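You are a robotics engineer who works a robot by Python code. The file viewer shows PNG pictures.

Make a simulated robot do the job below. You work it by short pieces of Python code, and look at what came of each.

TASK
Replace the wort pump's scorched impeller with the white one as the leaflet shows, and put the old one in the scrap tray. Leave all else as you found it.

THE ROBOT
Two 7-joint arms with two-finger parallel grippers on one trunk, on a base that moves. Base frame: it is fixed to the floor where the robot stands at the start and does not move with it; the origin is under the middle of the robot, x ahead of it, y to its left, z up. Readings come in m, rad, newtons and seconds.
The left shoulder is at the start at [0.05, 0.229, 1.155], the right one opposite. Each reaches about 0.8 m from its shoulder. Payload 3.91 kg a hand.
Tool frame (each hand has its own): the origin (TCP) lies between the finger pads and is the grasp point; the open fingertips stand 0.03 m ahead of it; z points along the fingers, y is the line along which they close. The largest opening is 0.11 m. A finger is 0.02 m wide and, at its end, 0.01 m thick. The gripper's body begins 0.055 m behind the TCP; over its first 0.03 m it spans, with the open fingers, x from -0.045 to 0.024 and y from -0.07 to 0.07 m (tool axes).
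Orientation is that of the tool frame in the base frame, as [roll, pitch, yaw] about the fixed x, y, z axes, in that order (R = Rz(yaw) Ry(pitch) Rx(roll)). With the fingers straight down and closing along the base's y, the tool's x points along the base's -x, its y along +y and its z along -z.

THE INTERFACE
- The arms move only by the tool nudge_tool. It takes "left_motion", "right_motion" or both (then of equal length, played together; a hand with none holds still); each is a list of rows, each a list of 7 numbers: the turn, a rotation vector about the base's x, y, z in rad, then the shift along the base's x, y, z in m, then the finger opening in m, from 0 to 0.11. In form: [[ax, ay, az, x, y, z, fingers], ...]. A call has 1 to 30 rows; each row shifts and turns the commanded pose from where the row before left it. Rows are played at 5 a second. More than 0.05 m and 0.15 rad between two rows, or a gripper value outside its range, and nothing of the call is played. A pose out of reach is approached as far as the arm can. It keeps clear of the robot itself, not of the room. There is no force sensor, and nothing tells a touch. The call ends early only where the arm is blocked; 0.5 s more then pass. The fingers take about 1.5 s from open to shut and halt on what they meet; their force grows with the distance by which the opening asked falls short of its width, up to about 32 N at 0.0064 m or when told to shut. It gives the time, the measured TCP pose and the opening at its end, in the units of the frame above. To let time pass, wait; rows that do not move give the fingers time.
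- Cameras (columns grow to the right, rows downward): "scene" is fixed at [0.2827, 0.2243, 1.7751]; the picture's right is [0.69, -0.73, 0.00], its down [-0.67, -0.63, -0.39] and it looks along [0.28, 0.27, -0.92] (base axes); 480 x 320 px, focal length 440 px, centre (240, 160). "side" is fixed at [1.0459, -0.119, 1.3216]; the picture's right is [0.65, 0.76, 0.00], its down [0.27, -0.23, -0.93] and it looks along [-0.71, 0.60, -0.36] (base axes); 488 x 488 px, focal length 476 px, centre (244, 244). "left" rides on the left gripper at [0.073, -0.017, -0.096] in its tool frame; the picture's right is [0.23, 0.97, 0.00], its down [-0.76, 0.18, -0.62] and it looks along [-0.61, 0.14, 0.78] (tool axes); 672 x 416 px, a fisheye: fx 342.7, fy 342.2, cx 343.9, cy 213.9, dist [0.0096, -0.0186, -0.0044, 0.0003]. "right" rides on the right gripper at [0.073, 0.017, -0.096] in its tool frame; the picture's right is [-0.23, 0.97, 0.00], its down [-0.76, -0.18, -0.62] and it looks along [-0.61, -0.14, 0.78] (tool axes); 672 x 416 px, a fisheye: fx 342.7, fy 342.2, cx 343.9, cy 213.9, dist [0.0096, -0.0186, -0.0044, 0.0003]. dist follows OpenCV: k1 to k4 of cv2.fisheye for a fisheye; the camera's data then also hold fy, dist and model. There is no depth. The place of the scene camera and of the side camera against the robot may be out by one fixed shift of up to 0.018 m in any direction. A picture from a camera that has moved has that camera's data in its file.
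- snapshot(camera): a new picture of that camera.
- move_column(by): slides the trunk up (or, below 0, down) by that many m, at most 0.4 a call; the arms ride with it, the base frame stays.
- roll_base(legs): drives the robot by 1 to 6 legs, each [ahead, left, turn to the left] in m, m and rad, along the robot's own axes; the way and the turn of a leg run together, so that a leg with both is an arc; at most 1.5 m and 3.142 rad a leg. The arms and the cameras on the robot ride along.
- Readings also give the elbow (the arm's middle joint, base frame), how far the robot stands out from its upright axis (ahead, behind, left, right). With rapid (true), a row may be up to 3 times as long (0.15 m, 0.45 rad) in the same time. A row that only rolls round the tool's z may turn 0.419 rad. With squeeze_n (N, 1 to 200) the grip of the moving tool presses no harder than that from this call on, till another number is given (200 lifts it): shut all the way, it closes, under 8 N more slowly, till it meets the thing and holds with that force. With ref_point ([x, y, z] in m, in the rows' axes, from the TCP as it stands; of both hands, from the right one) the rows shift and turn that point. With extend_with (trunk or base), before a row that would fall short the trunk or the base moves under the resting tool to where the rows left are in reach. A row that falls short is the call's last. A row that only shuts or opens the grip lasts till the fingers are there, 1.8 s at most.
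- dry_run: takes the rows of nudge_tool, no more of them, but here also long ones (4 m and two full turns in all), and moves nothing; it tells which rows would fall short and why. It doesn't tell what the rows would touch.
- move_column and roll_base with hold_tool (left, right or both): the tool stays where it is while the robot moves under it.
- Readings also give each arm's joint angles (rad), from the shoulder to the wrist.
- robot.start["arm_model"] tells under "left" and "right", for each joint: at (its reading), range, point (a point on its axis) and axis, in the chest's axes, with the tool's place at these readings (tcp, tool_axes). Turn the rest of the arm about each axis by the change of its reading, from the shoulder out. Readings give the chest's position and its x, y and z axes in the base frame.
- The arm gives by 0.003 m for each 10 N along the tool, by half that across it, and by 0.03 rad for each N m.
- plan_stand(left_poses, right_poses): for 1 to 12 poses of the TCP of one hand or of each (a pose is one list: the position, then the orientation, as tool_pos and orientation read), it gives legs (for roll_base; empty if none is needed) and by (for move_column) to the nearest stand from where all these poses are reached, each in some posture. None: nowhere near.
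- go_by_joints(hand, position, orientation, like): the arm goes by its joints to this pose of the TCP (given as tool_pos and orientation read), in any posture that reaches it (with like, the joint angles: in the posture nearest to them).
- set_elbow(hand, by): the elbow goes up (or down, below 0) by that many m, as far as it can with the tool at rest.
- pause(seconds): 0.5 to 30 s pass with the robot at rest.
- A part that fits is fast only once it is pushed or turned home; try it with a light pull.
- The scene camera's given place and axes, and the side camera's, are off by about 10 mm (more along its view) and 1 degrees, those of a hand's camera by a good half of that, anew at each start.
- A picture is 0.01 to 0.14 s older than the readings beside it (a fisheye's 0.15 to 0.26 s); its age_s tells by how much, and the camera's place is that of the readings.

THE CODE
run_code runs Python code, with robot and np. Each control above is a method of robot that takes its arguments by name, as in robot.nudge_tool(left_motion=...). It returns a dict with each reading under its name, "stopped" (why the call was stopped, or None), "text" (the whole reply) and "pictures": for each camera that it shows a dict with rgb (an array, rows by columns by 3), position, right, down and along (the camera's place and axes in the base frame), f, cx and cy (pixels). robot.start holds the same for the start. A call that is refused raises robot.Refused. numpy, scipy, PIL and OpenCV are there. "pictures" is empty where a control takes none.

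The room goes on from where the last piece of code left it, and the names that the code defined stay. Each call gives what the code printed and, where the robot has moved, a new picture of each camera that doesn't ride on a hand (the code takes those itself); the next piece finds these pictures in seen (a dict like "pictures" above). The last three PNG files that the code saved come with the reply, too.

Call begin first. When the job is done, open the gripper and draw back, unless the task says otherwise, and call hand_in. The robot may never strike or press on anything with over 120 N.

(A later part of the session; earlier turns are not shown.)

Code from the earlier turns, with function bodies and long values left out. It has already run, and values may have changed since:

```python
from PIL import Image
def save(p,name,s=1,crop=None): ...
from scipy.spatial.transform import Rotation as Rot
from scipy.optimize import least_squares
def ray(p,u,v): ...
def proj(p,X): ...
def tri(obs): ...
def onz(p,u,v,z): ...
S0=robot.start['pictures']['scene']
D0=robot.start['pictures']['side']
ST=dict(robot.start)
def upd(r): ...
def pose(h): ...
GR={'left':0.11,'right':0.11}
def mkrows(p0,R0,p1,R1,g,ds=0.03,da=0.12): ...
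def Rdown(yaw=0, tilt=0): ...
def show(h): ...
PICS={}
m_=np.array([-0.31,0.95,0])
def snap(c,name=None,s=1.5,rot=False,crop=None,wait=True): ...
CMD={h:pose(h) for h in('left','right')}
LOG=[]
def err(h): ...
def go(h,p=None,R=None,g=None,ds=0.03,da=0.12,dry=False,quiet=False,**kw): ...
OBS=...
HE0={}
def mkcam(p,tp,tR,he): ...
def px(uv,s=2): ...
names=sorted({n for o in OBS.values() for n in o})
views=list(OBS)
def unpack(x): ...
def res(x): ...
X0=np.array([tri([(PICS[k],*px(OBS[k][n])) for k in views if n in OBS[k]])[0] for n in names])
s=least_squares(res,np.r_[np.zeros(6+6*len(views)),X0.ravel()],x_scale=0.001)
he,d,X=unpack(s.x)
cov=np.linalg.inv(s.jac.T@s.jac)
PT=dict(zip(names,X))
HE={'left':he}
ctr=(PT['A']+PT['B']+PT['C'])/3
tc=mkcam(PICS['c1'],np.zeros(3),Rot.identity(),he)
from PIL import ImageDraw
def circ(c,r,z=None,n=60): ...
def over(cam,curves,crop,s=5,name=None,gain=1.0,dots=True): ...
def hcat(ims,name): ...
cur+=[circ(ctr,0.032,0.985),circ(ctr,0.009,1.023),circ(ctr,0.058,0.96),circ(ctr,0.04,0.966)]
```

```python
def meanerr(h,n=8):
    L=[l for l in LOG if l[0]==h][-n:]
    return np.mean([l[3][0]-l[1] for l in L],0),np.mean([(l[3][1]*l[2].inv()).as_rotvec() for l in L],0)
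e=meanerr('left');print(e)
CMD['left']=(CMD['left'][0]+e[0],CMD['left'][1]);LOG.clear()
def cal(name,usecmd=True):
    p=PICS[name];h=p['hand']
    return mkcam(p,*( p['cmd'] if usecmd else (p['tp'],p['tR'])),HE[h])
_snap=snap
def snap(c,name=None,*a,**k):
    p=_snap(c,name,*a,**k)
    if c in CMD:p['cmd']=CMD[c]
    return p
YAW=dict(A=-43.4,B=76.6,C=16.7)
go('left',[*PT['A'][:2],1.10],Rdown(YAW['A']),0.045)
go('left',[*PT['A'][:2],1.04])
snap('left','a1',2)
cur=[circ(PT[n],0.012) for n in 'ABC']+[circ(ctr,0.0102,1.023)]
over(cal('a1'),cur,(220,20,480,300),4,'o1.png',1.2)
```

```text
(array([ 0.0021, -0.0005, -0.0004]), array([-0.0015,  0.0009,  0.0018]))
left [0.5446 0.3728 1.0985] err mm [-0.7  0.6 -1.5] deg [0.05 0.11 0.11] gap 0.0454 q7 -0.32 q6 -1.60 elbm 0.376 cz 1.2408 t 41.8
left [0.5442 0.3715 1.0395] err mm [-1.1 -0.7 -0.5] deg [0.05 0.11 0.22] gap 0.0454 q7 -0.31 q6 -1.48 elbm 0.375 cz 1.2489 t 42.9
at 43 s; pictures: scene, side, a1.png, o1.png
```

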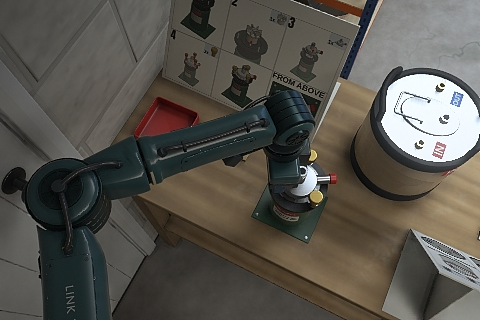

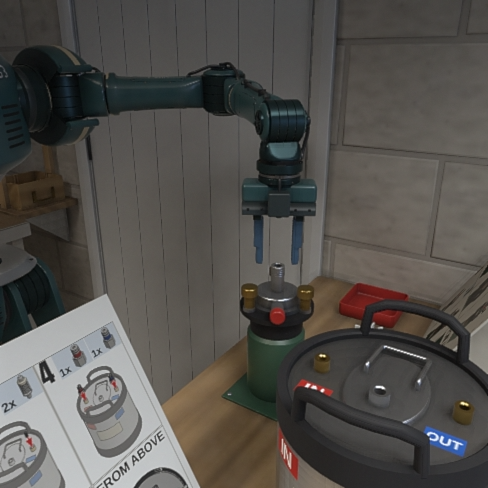

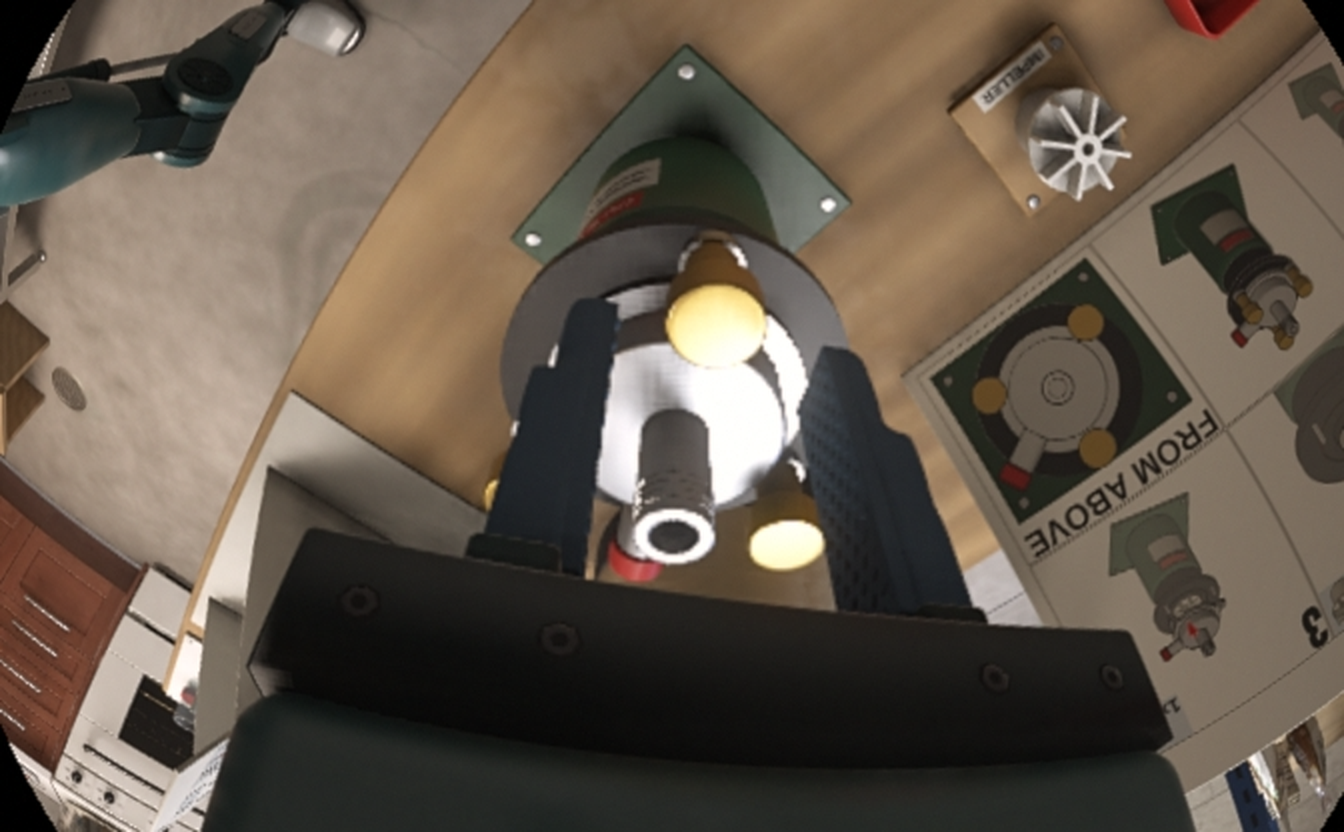

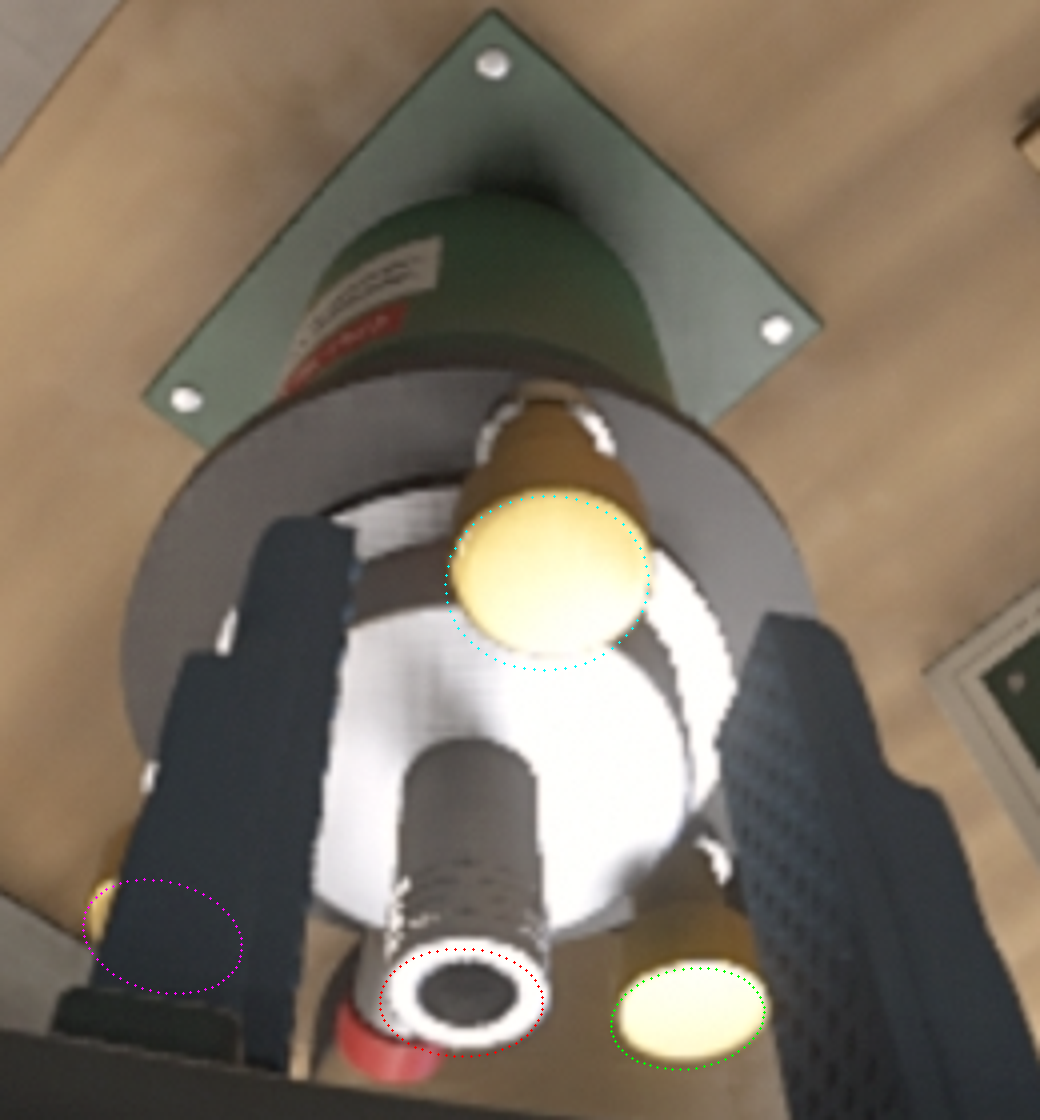

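```python
def bundle(verbose=True):
    global PT,ctr
    views=list(OBS);names=sorted({n for o in OBS.values() for n in o})
    names=[n for n in names if sum(n in OBS[k] for k in views)>=2]
    X0=np.array([PT[n] if n in PT else tri([(cal(k,False),*px(OBS[k][n])) for k in views if n in OBS[k]])[0] for n in names])
    nv=len(views)
    def unpack(x):
        return (HE0['left'][0]+x[:3],HE0['left'][1]*Rot.from_rotvec(x[3:6])),x[6:6+6*nv].reshape(-1,6),x[6+6*nv:].reshape(-1,3)
    idx={k:[n for n in OBS[k] if n in names] for k in views}
    def res(x):
        he,d,X=unpack(x);o=[x[:3]/0.007,x[3:6]/0.01]
        for i,k in enumerate(views):
            p=PICS[k];c=mkcam(p,p['tp']+d[i,:3],Rot.from_rotvec(d[i,3:])*p['tR'],he)
            o.append(((proj(c,X[[names.index(n) for n in idx[k]]])-px([OBS[k][n] for n in idx[k]]))/0.35).ravel())
            o+=[d[i,:3]/0.001,d[i,3:]/0.003]
        tc=mkcam(p,np.zeros(3),Rot.identity(),he)
        f=[onz(tc,*px(uv),0.03) for uv in [(946,376),(915,432),(474,279),(470,345)]]
        o.append([(f[0][1]+f[1][1]+f[2][1]+f[3][1])/4/0.0004,(f[0][0]+f[1][0]+f[2][0])/3/0.0007-0.003/0.0007])
        return np.concatenate(o)
    s=least_squares(res,np.r_[np.zeros(6+6*nv),X0.ravel()],x_scale=0.001)
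    he,d,X=unpack(s.x);HE['left']=he;PT.update(dict(zip(names,X)));ctr=(PT['A']+PT['B']+PT['C'])/3
    print('he',s.x[:6],'rms',np.sqrt(np.mean(s.fun**2)))
    for i,k in enumerate(views):
        p=PICS[k];p['true']=(p['tp']+d[i,:3],Rot.from_rotvec(d[i,3:])*p['tR']);p['cal']=mkcam(p,*p['true'],he)
        if 'cmd' in p:print(k,'true-cmd',np.round((p['true'][0]-p['cmd'][0])*1000,1),np.round(np.degrees((p['true'][1]*p['cmd'][1].inv()).as_rotvec()),2))
    if verbose:
        for n in names:print(n,PT[n])
def pnp(name,obs,s=2):
    p=PICS[name];he=HE[p['hand']];ns=list(obs);tp,tR=p['cmd']
    def res(x):
        c=mkcam(p,tp+x[:3],Rot.from_rotvec(x[3:])*tR,he)
        return np.r_[((proj(c,np.array([PT[n] for n in ns]))-px([obs[n] for n in ns],s))/0.35).ravel(),x[:3]/0.002,x[3:]/0.005]
    r=least_squares(res,np.zeros(6),x_scale=0.001);x=r.x
    p['true']=(tp+x[:3],Rot.from_rotvec(x[3:])*tR);p['cal']=mkcam(p,*p['true'],he)
    print(name,'true-cmd',np.round(x[:3]*1000,1),np.round(np.degrees(x[3:]),2),'rms',np.sqrt(np.mean(r.fun**2)).round(2));return x
OBS['a1']=dict(A=(716,326),C=(786,544),inlet=(674,537),imp=(1087,149),isc=(1033,202),sFL=(686,72),sBL=(828,205),sFR=(532,240),N1=(989,395),N2=(1085,322),N3=(1098,448),NC=(1058,387))
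bundle()
print(CMD['left'][0])
```

```text
he [ 0.0078 -0.0094 -0.0044 -0.0061  0.0042  0.0081] rms 0.6181750084422798
a1 true-cmd [ 0.1 -1.1 -0.1] [-0.05  0.03  0.1 ]
A [0.5443 0.3728 0.9978]
B [0.5679 0.2938 0.9977]
C [0.6245 0.3539 0.9979]
N1 [0.7418 0.4498 0.844 ]
N2 [0.7235 0.5183 0.8425]
N3 [0.7618 0.4929 0.8966]
NC [0.7422 0.4869 0.8613]
imp [0.618  0.5379 0.8555]
inlet [0.579  0.3403 1.0231]
isc [0.6577 0.5167 0.8109]
sBL [0.6104 0.4112 0.8068]
sFL [0.5148 0.3825 0.8088]
sFR [0.5491 0.2686 0.808 ]
[0.5453 0.3722 1.04  ]
at 43 s; pictures: none, as the robot has not moved
```

```python
tc=mkcam(PICS['c1'],np.zeros(3),Rot.identity(),HE['left'])
for uv in [(946,376),(915,432),(474,279),(470,345)]:print(onz(tc,*px(uv),0.03))
def shiftcmd(h,d): CMD[h]=(CMD[h][0]+np.array(d)/1000,CMD[h][1])
shiftcmd('left',[0,-0.9,0])
go('left',[0.5446,0.3726,1.0165],ds=0.01)
snap('left','a2',2)
go('left',g=0.0,squeeze_n=15)
snap('left','a3',2);print(ST['left_finger_gap'])
```

```text
[0.0087 0.0559 0.03  ]
[-0.0093  0.0555  0.03  ]
[ 0.0094 -0.0557  0.03  ]
[-0.0078 -0.0556  0.03  ]
left [0.5449 0.3732 1.016 ] err mm [ 0.3  0.6 -0.5] deg [0.05 0.11 0.22] gap 0.0454 q7 -0.32 q6 -1.44 elbm 0.377 cz 1.2489 t 44.5
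left [0.5444 0.3731 1.0162] err mm [-0.2  0.5 -0.3] deg [-0.03  0.19  0.22] gap 0.024 q7 -0.31 q6 -1.44 elbm 0.377 cz 1.2489 t 46.3
0.0242
at 47 s; pictures: scene, side, a2.png, a3.png
```

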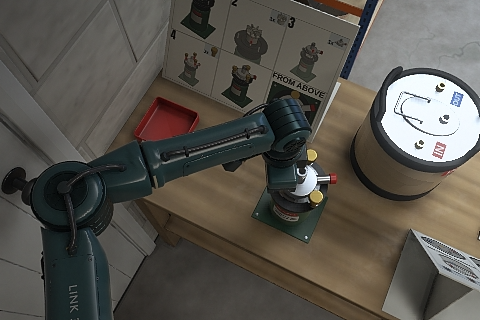

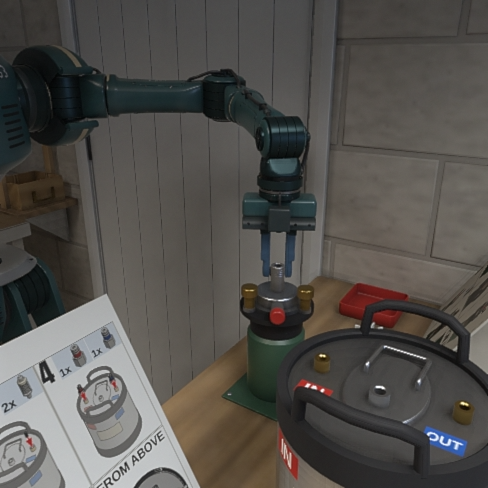

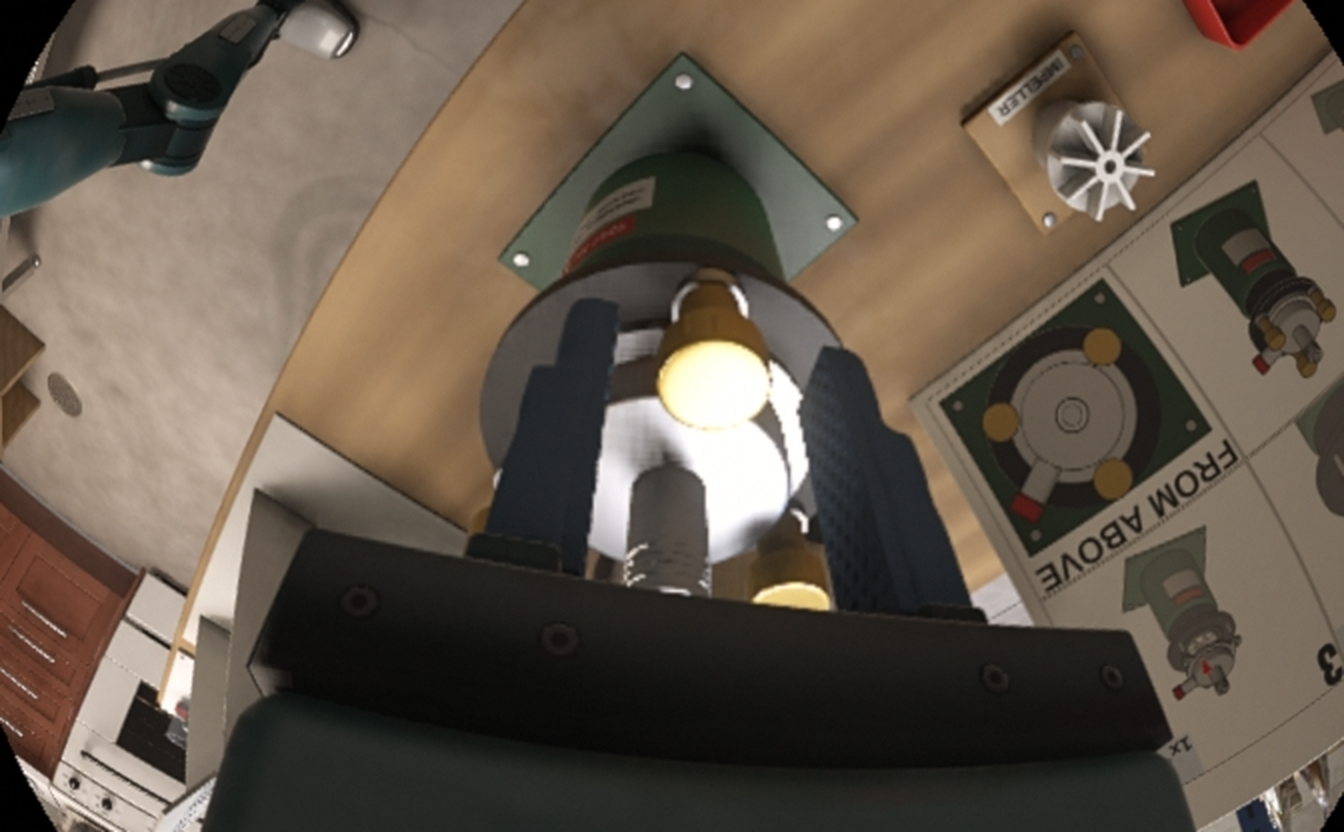

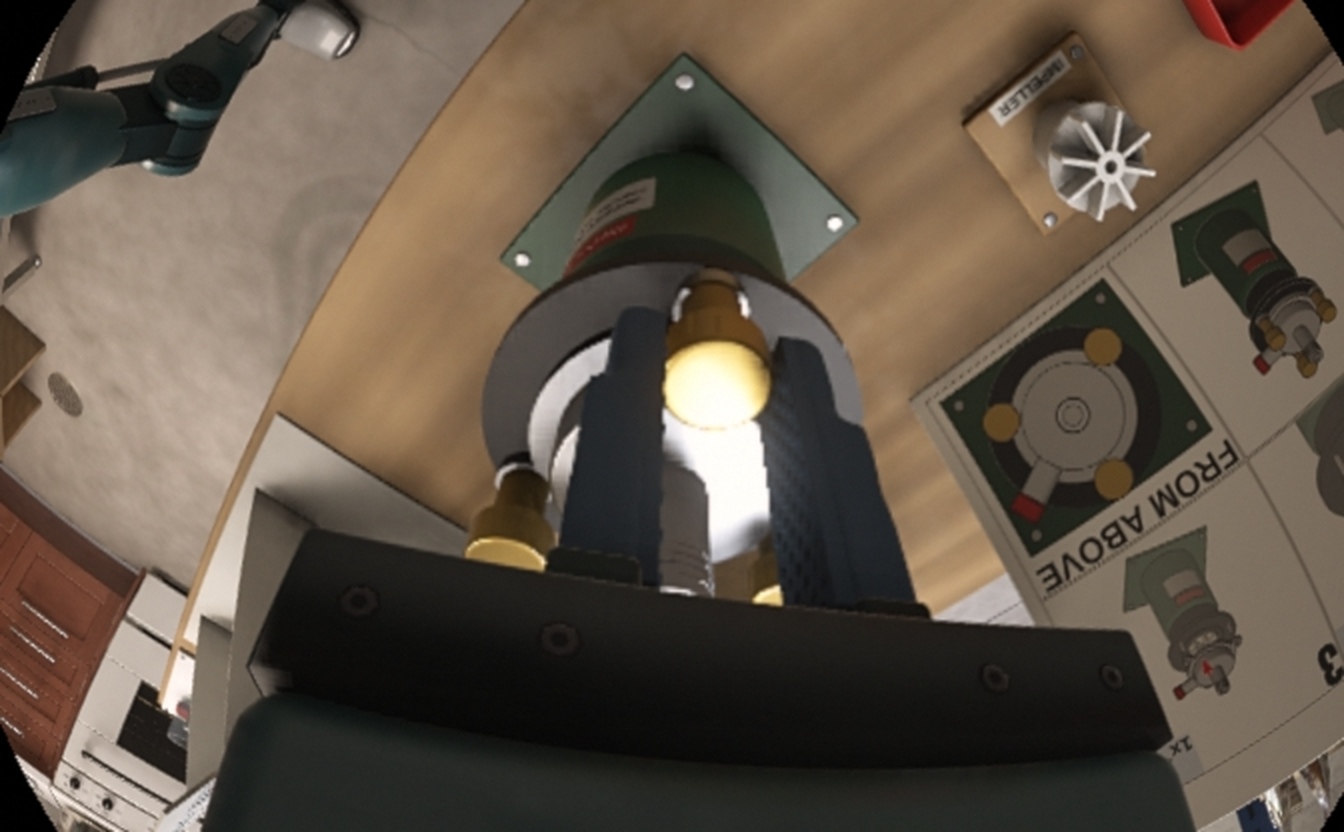

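```python
def up(h,dz,**k): return go(h,CMD[h][0]+np.array([0,0,dz]),**k)
def crops(names,crop,s=4,out='cmp.png',gain=1.3):
    hcat([over(PICS[n],[],crop,s,gain=gain) for n in names],out)
up('left',0.004,ds=0.001)
snap('left','a4',2)
crops(['a3','a4'],(270,100,440,260),4)
```

```text
left [0.5444 0.3731 1.0162] err mm [-0.2  0.5 -4.3] deg [-0.11  0.1   0.11] gap 0.0242 q7 -0.31 q6 -1.44 elbm 0.375 cz 1.2481 t 48.0
at 49 s; pictures: scene, side, a4.png, cmp.png
```

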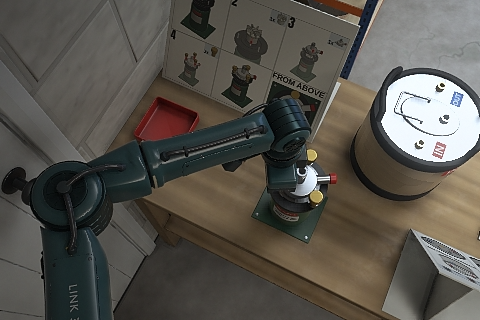

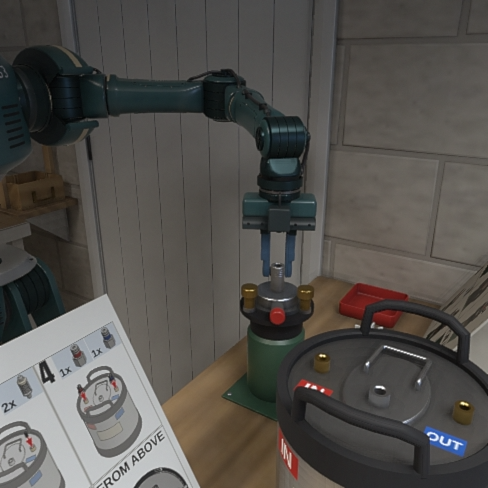

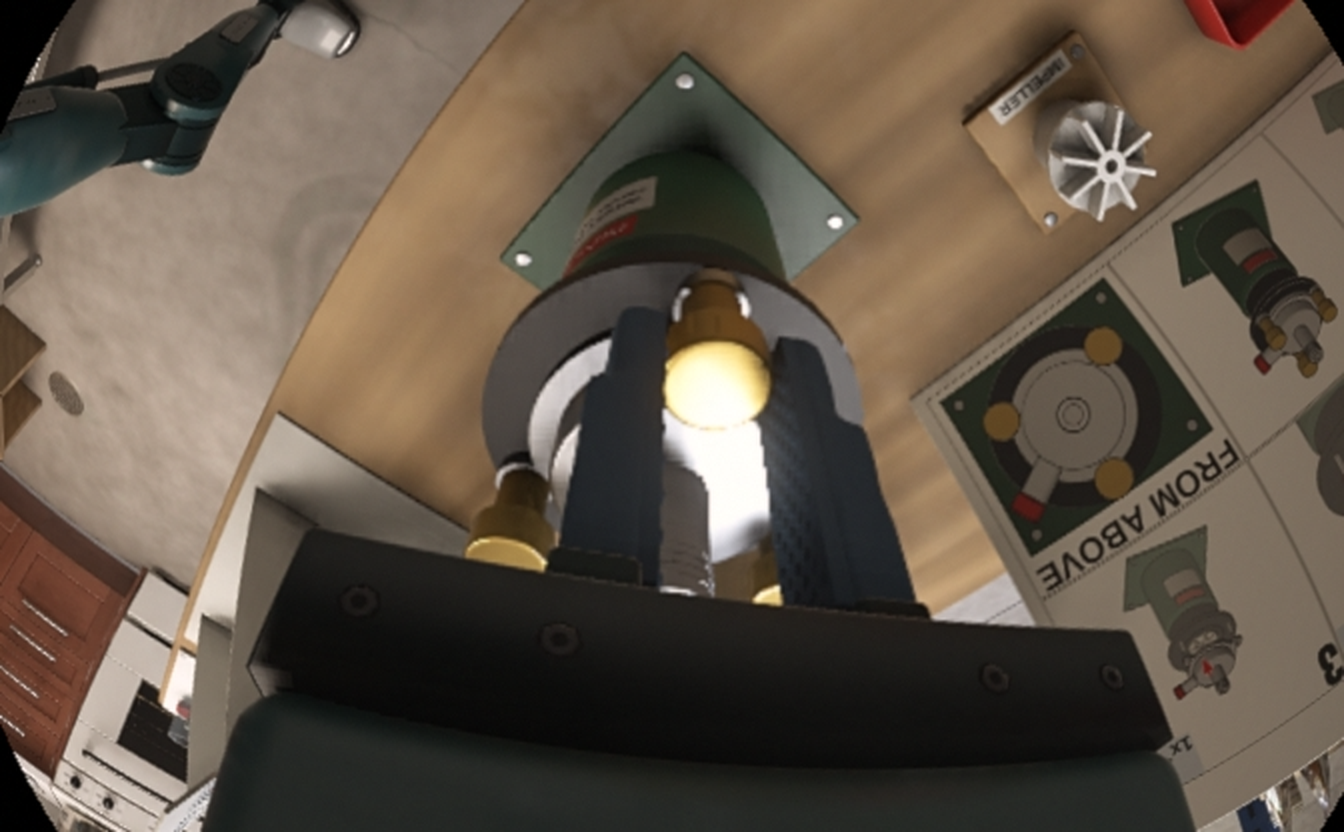

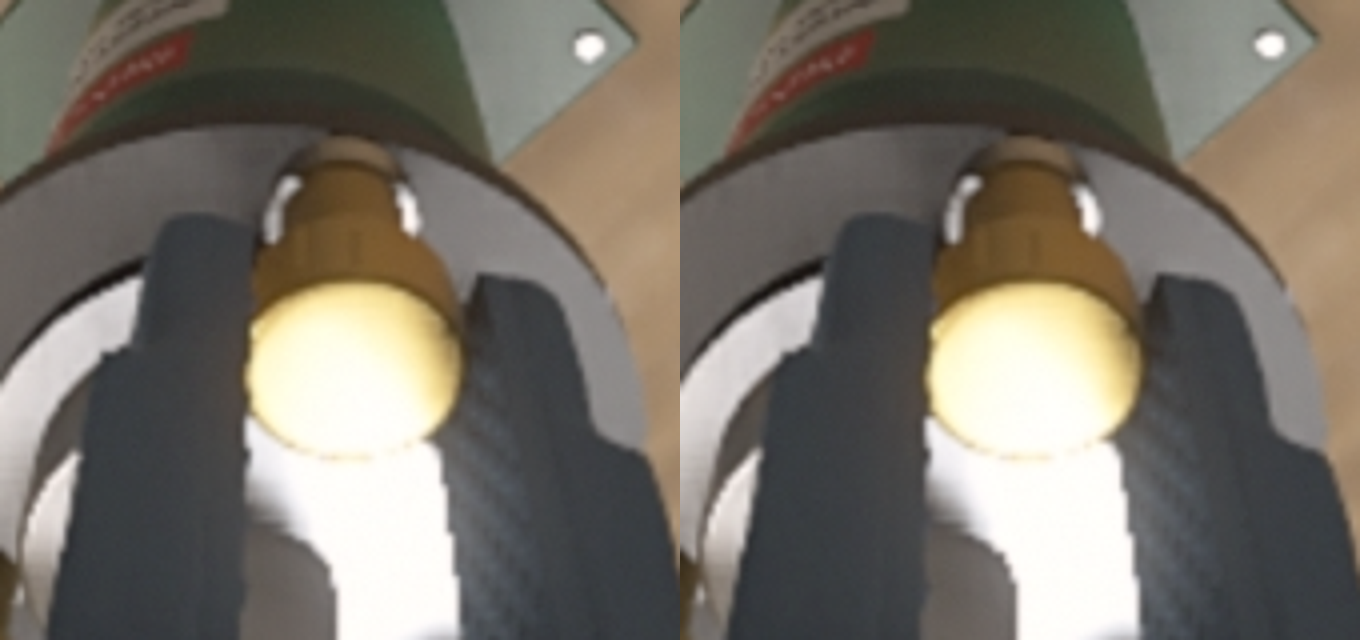

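```python
o,d=ray(PICS['c4']['cal'],240+735/6-.5,455/6-.5)
for z in [0.982,0.984,0.986,0.988,0.990]:
    P=o+d*(z-o[2])/d[2];print(z,np.linalg.norm((P-ctr)[:2]))
up('left',-0.0025,ds=0.002)
go('left',g=0.0,squeeze_n=200)
def yaw_to(h,yaw,da=0.1,**k): 
    return go(h,None,Rdown(yaw),da=da,**k)
yaw_to('left',YAW['A']+45,da=0.06)
snap('left','a5',2)
crops(['a3','a5'],(270,100,440,260),4)
```

```text
0.982 0.009442705642456284
0.984 0.01180673135299285
0.986 0.014173585009088401
0.988 0.01654205277933808
0.99 0.018911528221574332
left [0.5444 0.3731 1.0162] err mm [-0.2  0.5 -1.8] deg [-0.31 -0.03  0.05] gap 0.0242 q7 -0.32 q6 -1.44 elbm 0.379 cz 1.2479 t 49.3
left [0.5444 0.3731 1.0162] err mm [-0.2  0.5 -1.8] deg [-0.23  0.06  0.05] gap 0.0238 q7 -0.32 q6 -1.44 elbm 0.371 cz 1.2479 t 49.8
left [0.5446 0.3737 1.0162] err mm [ 0.   1.1 -1.8] deg [-0.15 -0.12  0.15] gap 0.0238 q7 0.47 q6 -1.44 elbm 0.378 cz 1.2521 t 53.0
at 53 s; pictures: scene, side, a5.png, cmp.png
```

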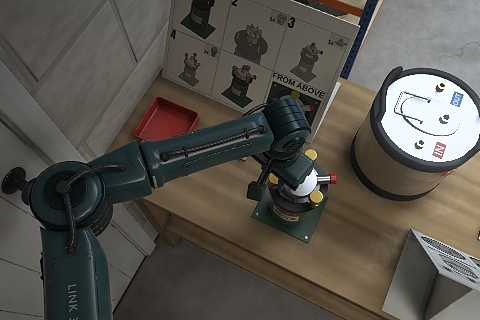

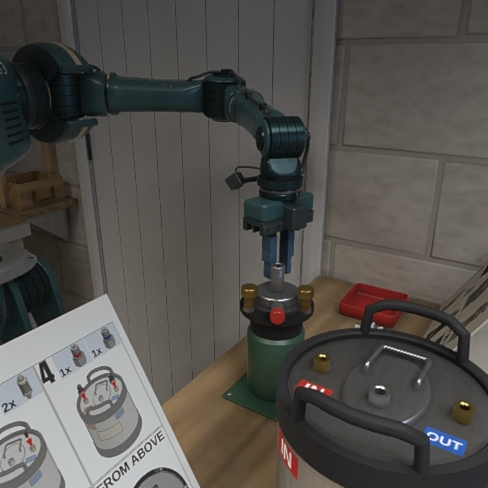

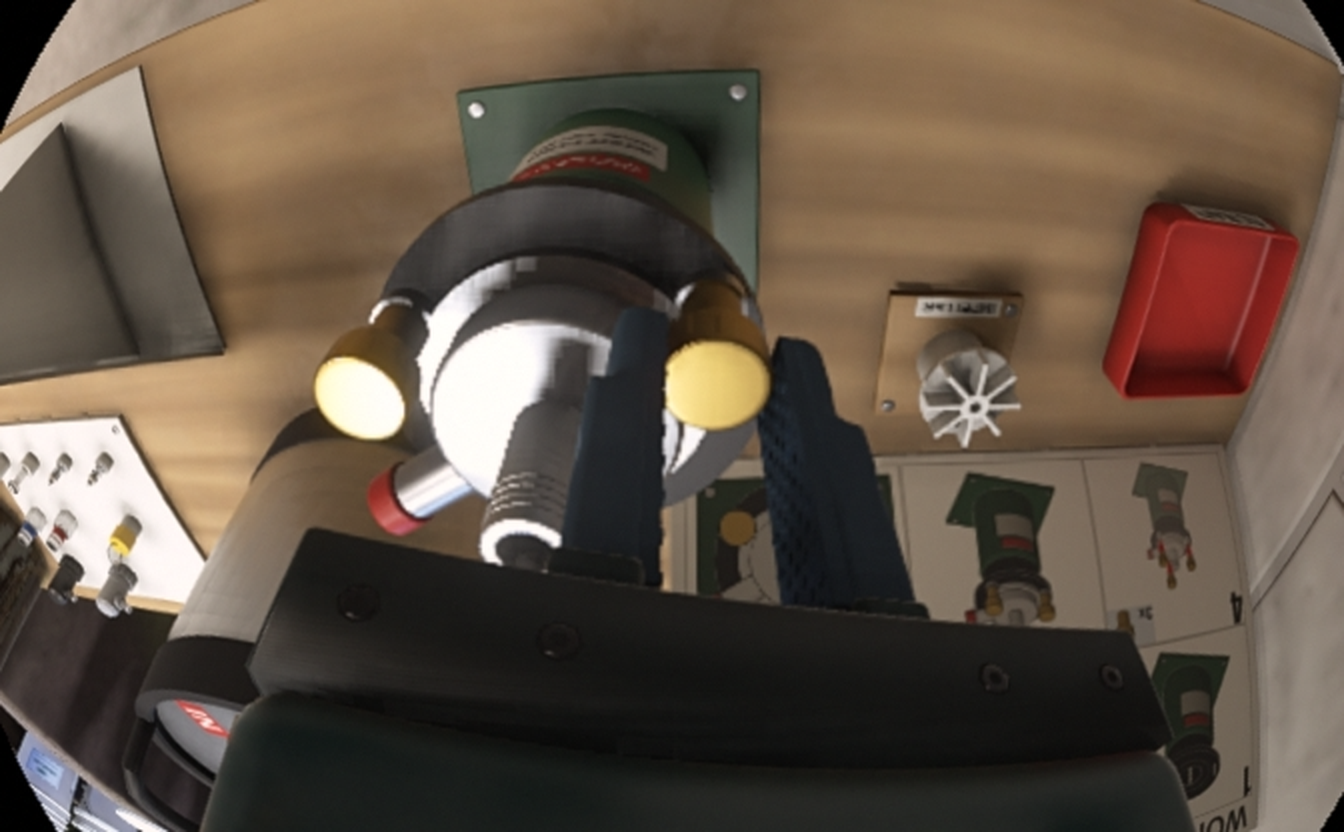

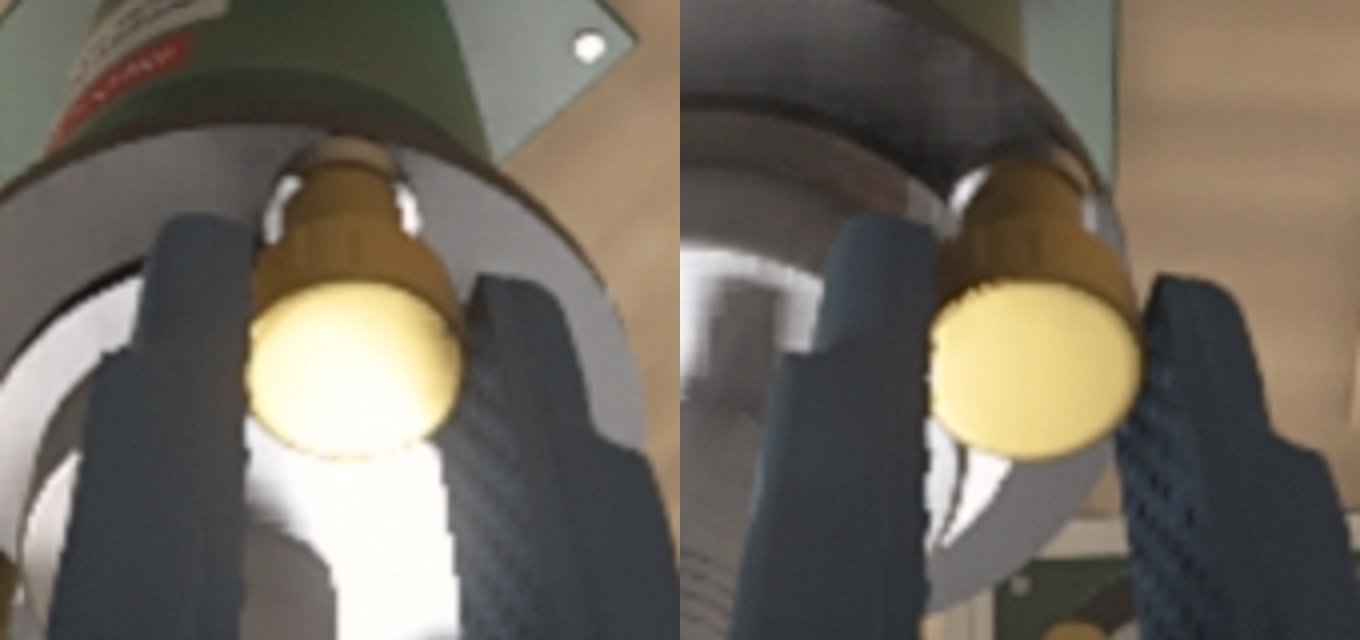

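```python
for i,y in enumerate([90,135,175]):
    yaw_to('left',YAW['A']+y,da=0.08)
    snap('left','a6%d'%i,2)
crops(['a5','a60','a61','a62'],(290,100,420,260),3)
```

```text
left [0.5435 0.3743 1.0163] err mm [-1.1  1.7 -1.7] deg [-0.14 -0.23  0.02] gap 0.0238 q7 1.25 q6 -1.45 elbm 0.376 cz 1.2578 t 55.8
left [0.5439 0.3748 1.0167] err mm [-0.7  2.2 -1.3] deg [ 0.18 -0.14  0.05] gap 0.0238 q7 2.04 q6 -1.46 elbm 0.377 cz 1.2639 t 59.2
left [0.5435 0.3745 1.0168] err mm [-1.1  1.9 -1.2] deg [ 0.23  0.08 -0.13] gap 0.0238 q7 2.73 q6 -1.48 elbm 0.376 cz 1.2639 t 61.8
at 62 s; pictures: scene, side, a61.png, a62.png, cmp.png
```

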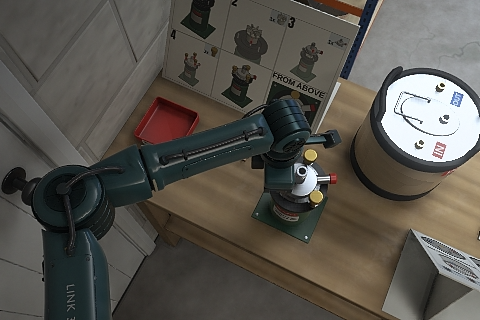

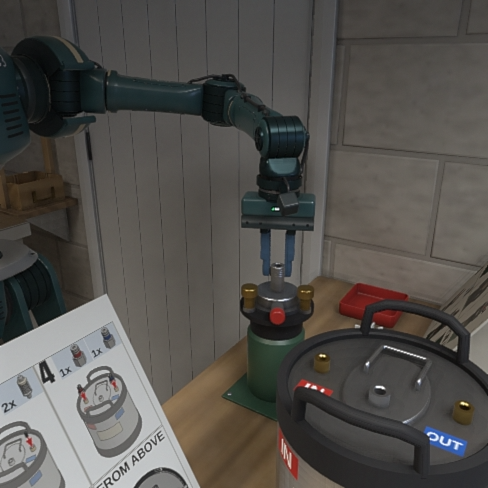

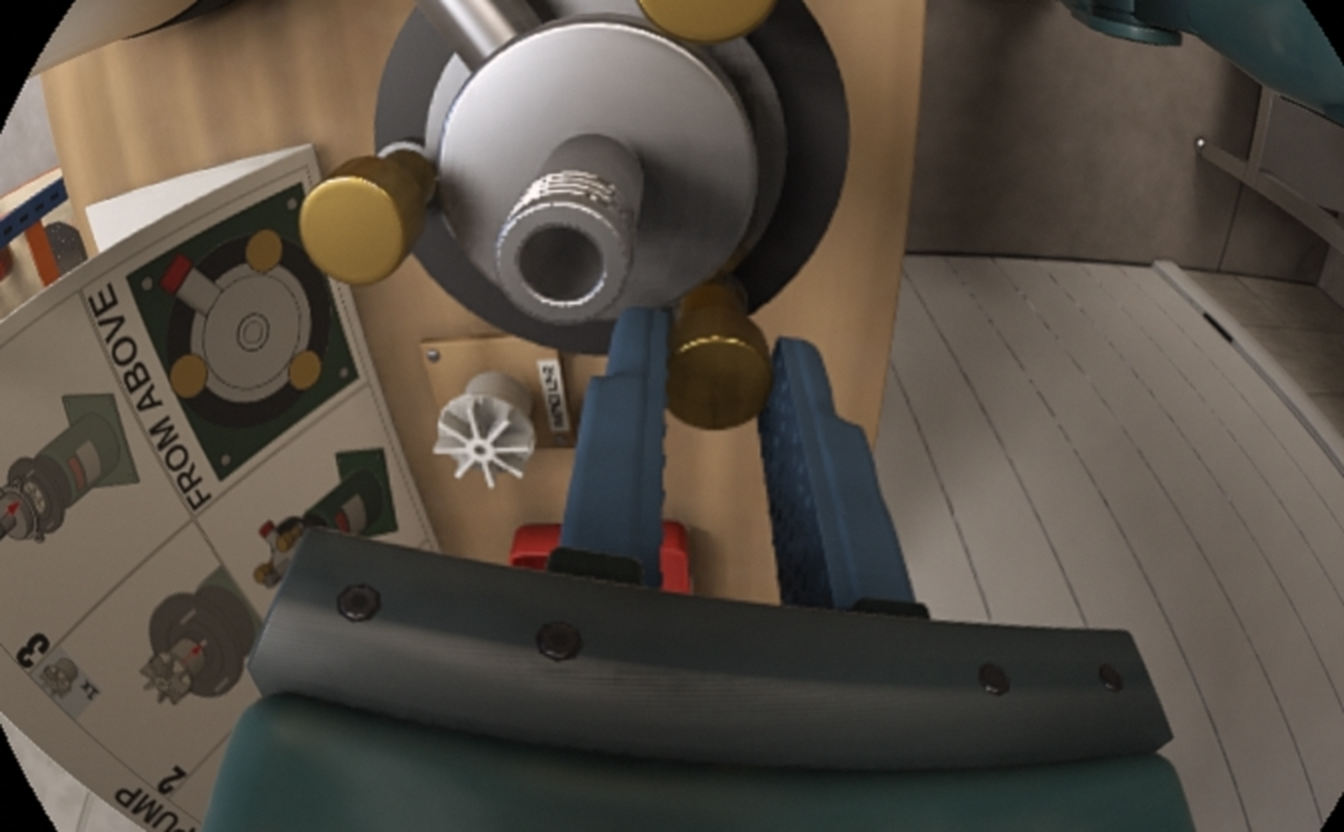

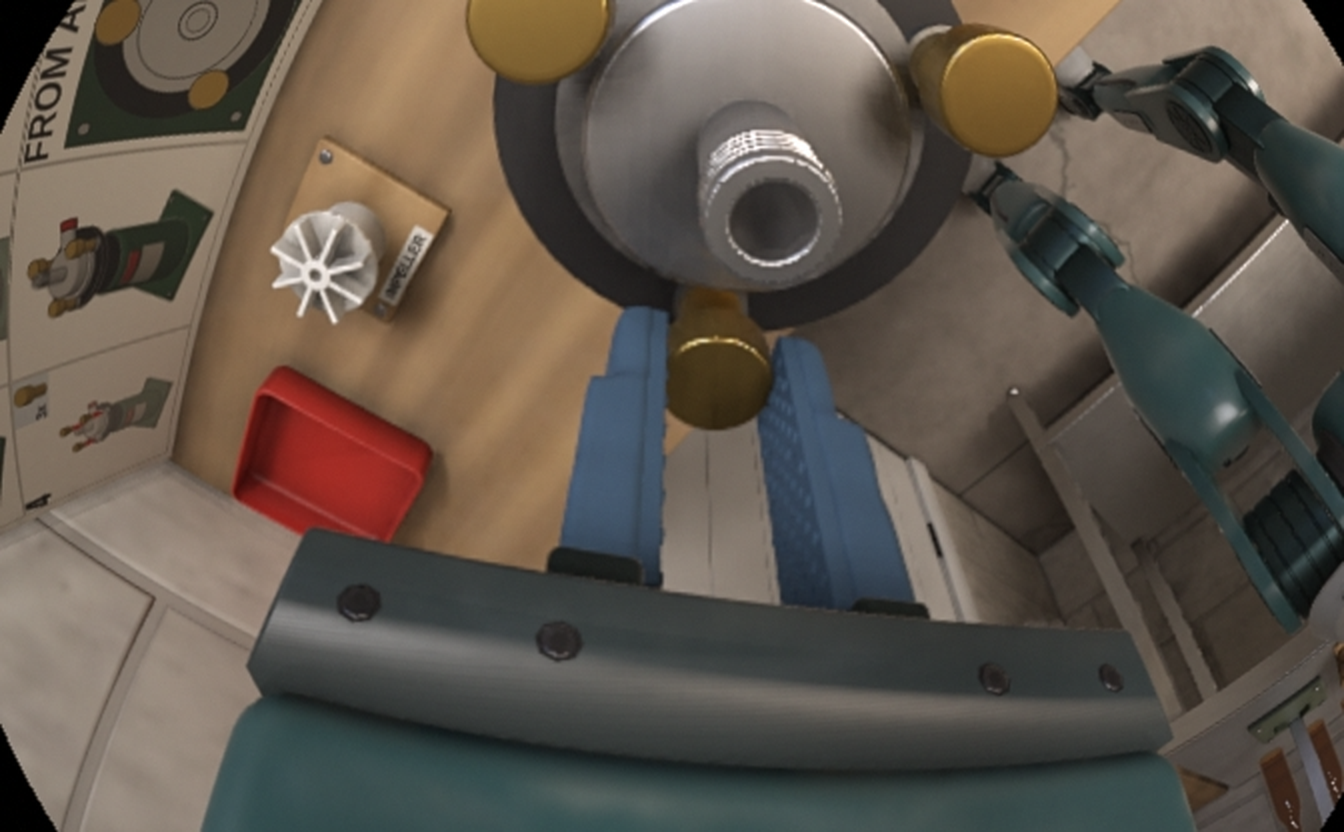

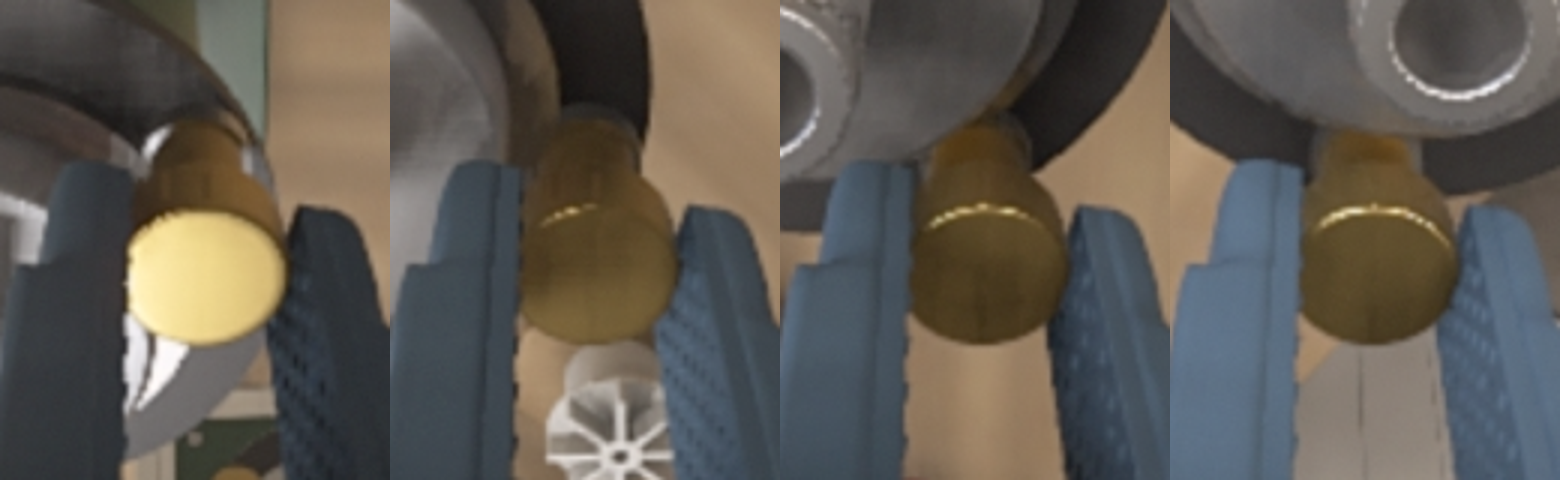

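```python
up('left',0.003,ds=0.001)
up('left',-0.003,ds=0.002)
print('keg IN post',tri([(S0,1257/3,432/3),(D0,322,360)]),'OUT',tri([(S0,1320/3,262/3),(D0,462,410)]),'ctr',tri([(S0,1335/3,355/3),(D0,380,392)]))
print('keg handle',tri([(S0,1140/3,345/3),(D0,367,318)]))
print('keg leaflet corner',tri([(S0,1232/3,688/3),(D0,107,294)]))
tc=mkcam(PICS['c1'],np.zeros(3),Rot.identity(),HE['left'])
print(onz(tc,*px((717,386)),0.0185))
```

```text
left [0.5435 0.3745 1.0168] err mm [-1.1  1.9 -4.2] deg [ 0.32  0.16 -0.07] gap 0.0238 q7 2.74 q6 -1.49 elbm 0.376 cz 1.2639 t 63.0
left [0.5435 0.3745 1.0168] err mm [-1.1  1.9 -1.2] deg [ 0.32  0.16 -0.07] gap 0.0238 q7 2.74 q6 -1.49 elbm 0.376 cz 1.264 t 63.5
keg IN post (array([0.7698, 0.2202, 1.0225]), [0.0029, 0.0029]) OUT (array([0.9039, 0.2605, 1.0211]), [0.0025, 0.0025]) ctr (array([0.8454, 0.215 , 1.029 ]), [0.003, 0.003])
keg handle (array([0.7609, 0.3091, 1.0364]), [0.003, 0.003])
keg leaflet corner (array([0.5845, 0.109 , 1.0742]), [0.0346, 0.0346])
[ 0.0008 -0.      0.0185]
at 64 s; pictures: scene, side
```

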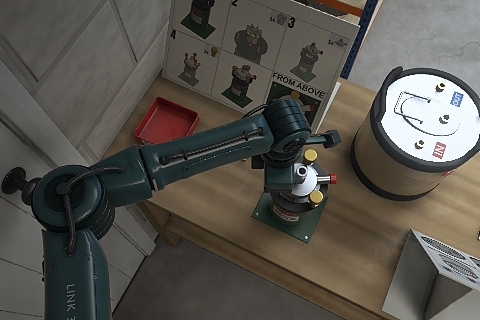

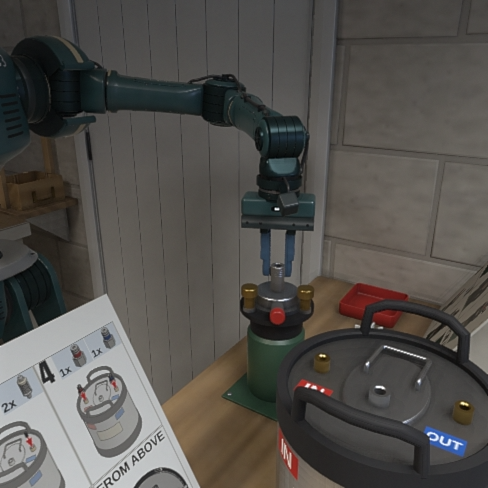

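```python
def onx(c,uv,x,s=2):
    o,d=ray(c,*px(uv,s));return o+d*(x-o[0])/d[0]
for uv in [(946,376),(972,382),(1012,450),(1036,462),(1110,615),(1045,620)]:print(uv,onx(tc,uv,0.009))
for uv in [(474,279),(436,274),(396,336),(364,340),(272,487)]:print(uv,onx(tc,uv,0.009))
```

```text
(946, 376) [0.009  0.0556 0.0294]
(972, 382) [0.009  0.0632 0.0295]
(1012, 450) [0.009  0.0642 0.0041]
(1036, 462) [0.009  0.0699 0.0014]
(1110, 615) [ 0.009   0.0694 -0.0407]
(1045, 620) [ 0.009   0.0521 -0.0425]
(474, 279) [ 0.009  -0.0558  0.0308]
(436, 274) [ 0.009  -0.0645  0.0303]
(396, 336) [ 0.009  -0.0644  0.0042]
(364, 340) [ 0.009  -0.0699  0.0013]
(272, 487) [ 0.009  -0.07   -0.0383]
at 64 s; pictures: none, as the robot has not moved
```

```python
CY={'left':YAW['A']+175}
def spin(yaw,dz=0,da=0.3,g=None,h='left',quiet=False):
    a=np.radians(yaw-CY[h]);n=int(max(1,np.ceil(abs(a)/(da if dz==0 else min(da,0.149)))))
    if g is None:g=GR[h]
    rows=[[0,0,a/n,0,0,dz/n,g] for _ in range(n)]
    CMD[h]=(CMD[h][0]+np.array([0,0,dz]),Rot.from_euler('z',a)*CMD[h][1]);CY[h]=yaw;GR[h]=g
    for i in range(0,n,30):
        r=upd(robot.nudge_tool(**{h+'_motion':rows[i:i+30]}))
        if r['stopped']:
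            print('STOPPED',r['stopped'],r['text']);raise RuntimeError('stopped')
    if not quiet: rep(h,'spin %d'%yaw)
def rep(h,tag=''):
    e=err(h);print(tag,pose(h)[0],'err',np.round(e[0],1),np.round(e[1],2),'gap',ST[h+'_finger_gap'],'q7 %.2f'%ST[h+'_joint angles'][6],'elbm %.3f'%(m_@np.array(ST[h+'_elbow'])),'cz',ST['chest position'][2],'t',ST['time'])
def grip(g,h='left',**k):
    go(h,g=g,quiet=True,**k);rep(h,'grip')
NUT={'A':np.array([0.5438,0.3733])}
go('left',[*NUT['A'],1.0168],quiet=True)
grip(0.032)
spin(-180)
grip(0.0)
up('left',0.0015)
spin(-20,da=0.25)
spin(135,da=0.25)
up('left',0.003,ds=0.001)
snap('left','a7',2)
```

```text
grip [0.5426 0.3749 1.0157] err [-1.2  1.6 -1.1] [-0.13 -0.46 -0.19] gap 0.0319 q7 2.73 elbm 0.376 cz 1.2639 t 65.4
spin -180 [0.5427 0.3751 1.0159] err [-1.1  1.8 -0.9] [0.15 0.   0.23] gap 0.0319 q7 -2.70 elbm 0.375 cz 1.264 t 69.8
grip [0.5439 0.3747 1.0161] err [ 0.1  1.4 -0.7] [ 0.02 -0.06  0.11] gap 0.0235 q7 -2.70 elbm 0.375 cz 1.264 t 70.3
left [0.5439 0.3747 1.0161] err mm [ 0.1  1.4 -2.2] deg [0.02 0.06 0.11] gap 0.0235 q7 -2.70 q6 -1.48 elbm 0.375 cz 1.264 t 70.7
spin -20 [0.545  0.3738 1.0157] err [ 1.2  0.5 -2.6] [-0.03  0.01 -0.03] gap 0.0235 q7 0.08 elbm 0.373 cz 1.264 t 73.6
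spin 135 [0.5445 0.3741 1.016 ] err [ 0.7  0.8 -2.3] [ 0.02 -0.02  0.08] gap 0.0235 q7 2.76 elbm 0.367 cz 1.264 t 76.1
left [0.5445 0.3741 1.016 ] err mm [ 0.7  0.8 -5.3] deg [ 0.02 -0.02 -0.03] gap 0.0235 q7 2.76 q6 -1.67 elbm 0.369 cz 1.264 t 76.9
at 77 s; pictures: scene, side, a7.png
```

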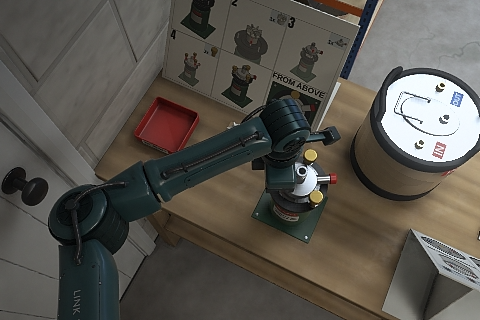

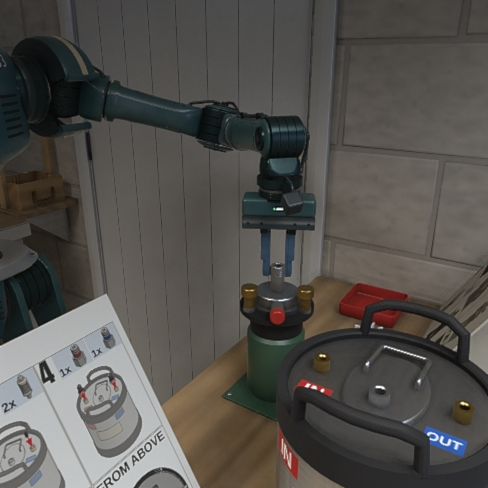

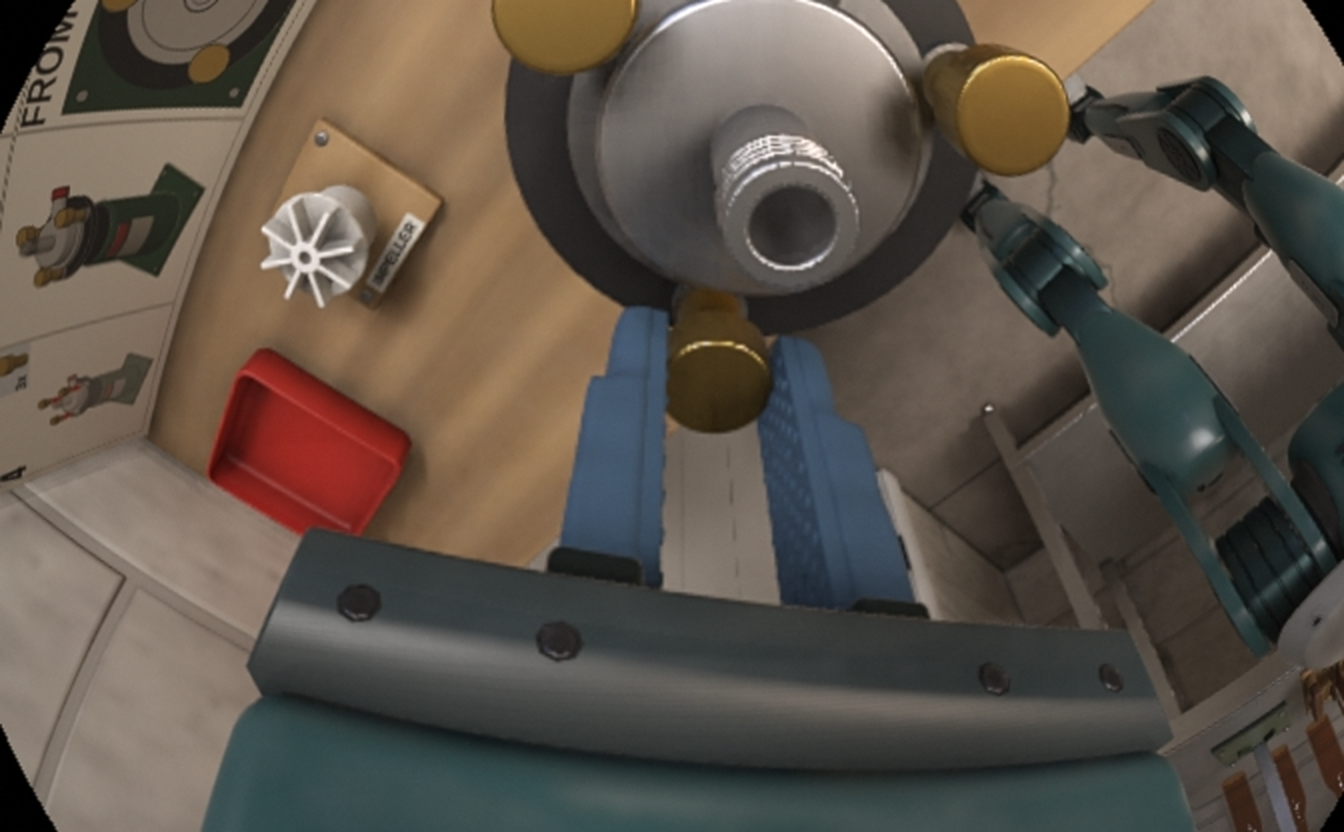

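```python
go('left',[*NUT['A'],1.0165],quiet=True)
grip(0.032)
spin(YAW['A'])
go('left',[0.5446,0.3726,1.0165],g=0.045)
snap('left','a8',2)
crops(['a2','a8'],(300,110,420,230),6,gain=1.5)
```

```text
grip [0.5428 0.3751 1.0175] err [-1.   1.8  1. ] [-0.06 -0.11 -0.03] gap 0.0316 q7 2.76 elbm 0.369 cz 1.2637 t 78.5
spin -43 [0.5433 0.3739 1.0157] err [-0.5  0.6 -0.8] [-0.23  0.06 -0.12] gap 0.0316 q7 -0.34 elbm 0.375 cz 1.2622 t 81.2
left [0.5423 0.3732 1.0147] err mm [-2.3  0.6 -1.8] deg [-0.19  0.02  0.28] gap 0.0447 q7 -0.33 q6 -1.58 elbm 0.375 cz 1.2622 t 82.0
at 83 s; pictures: scene, side, a8.png, cmp.png
```

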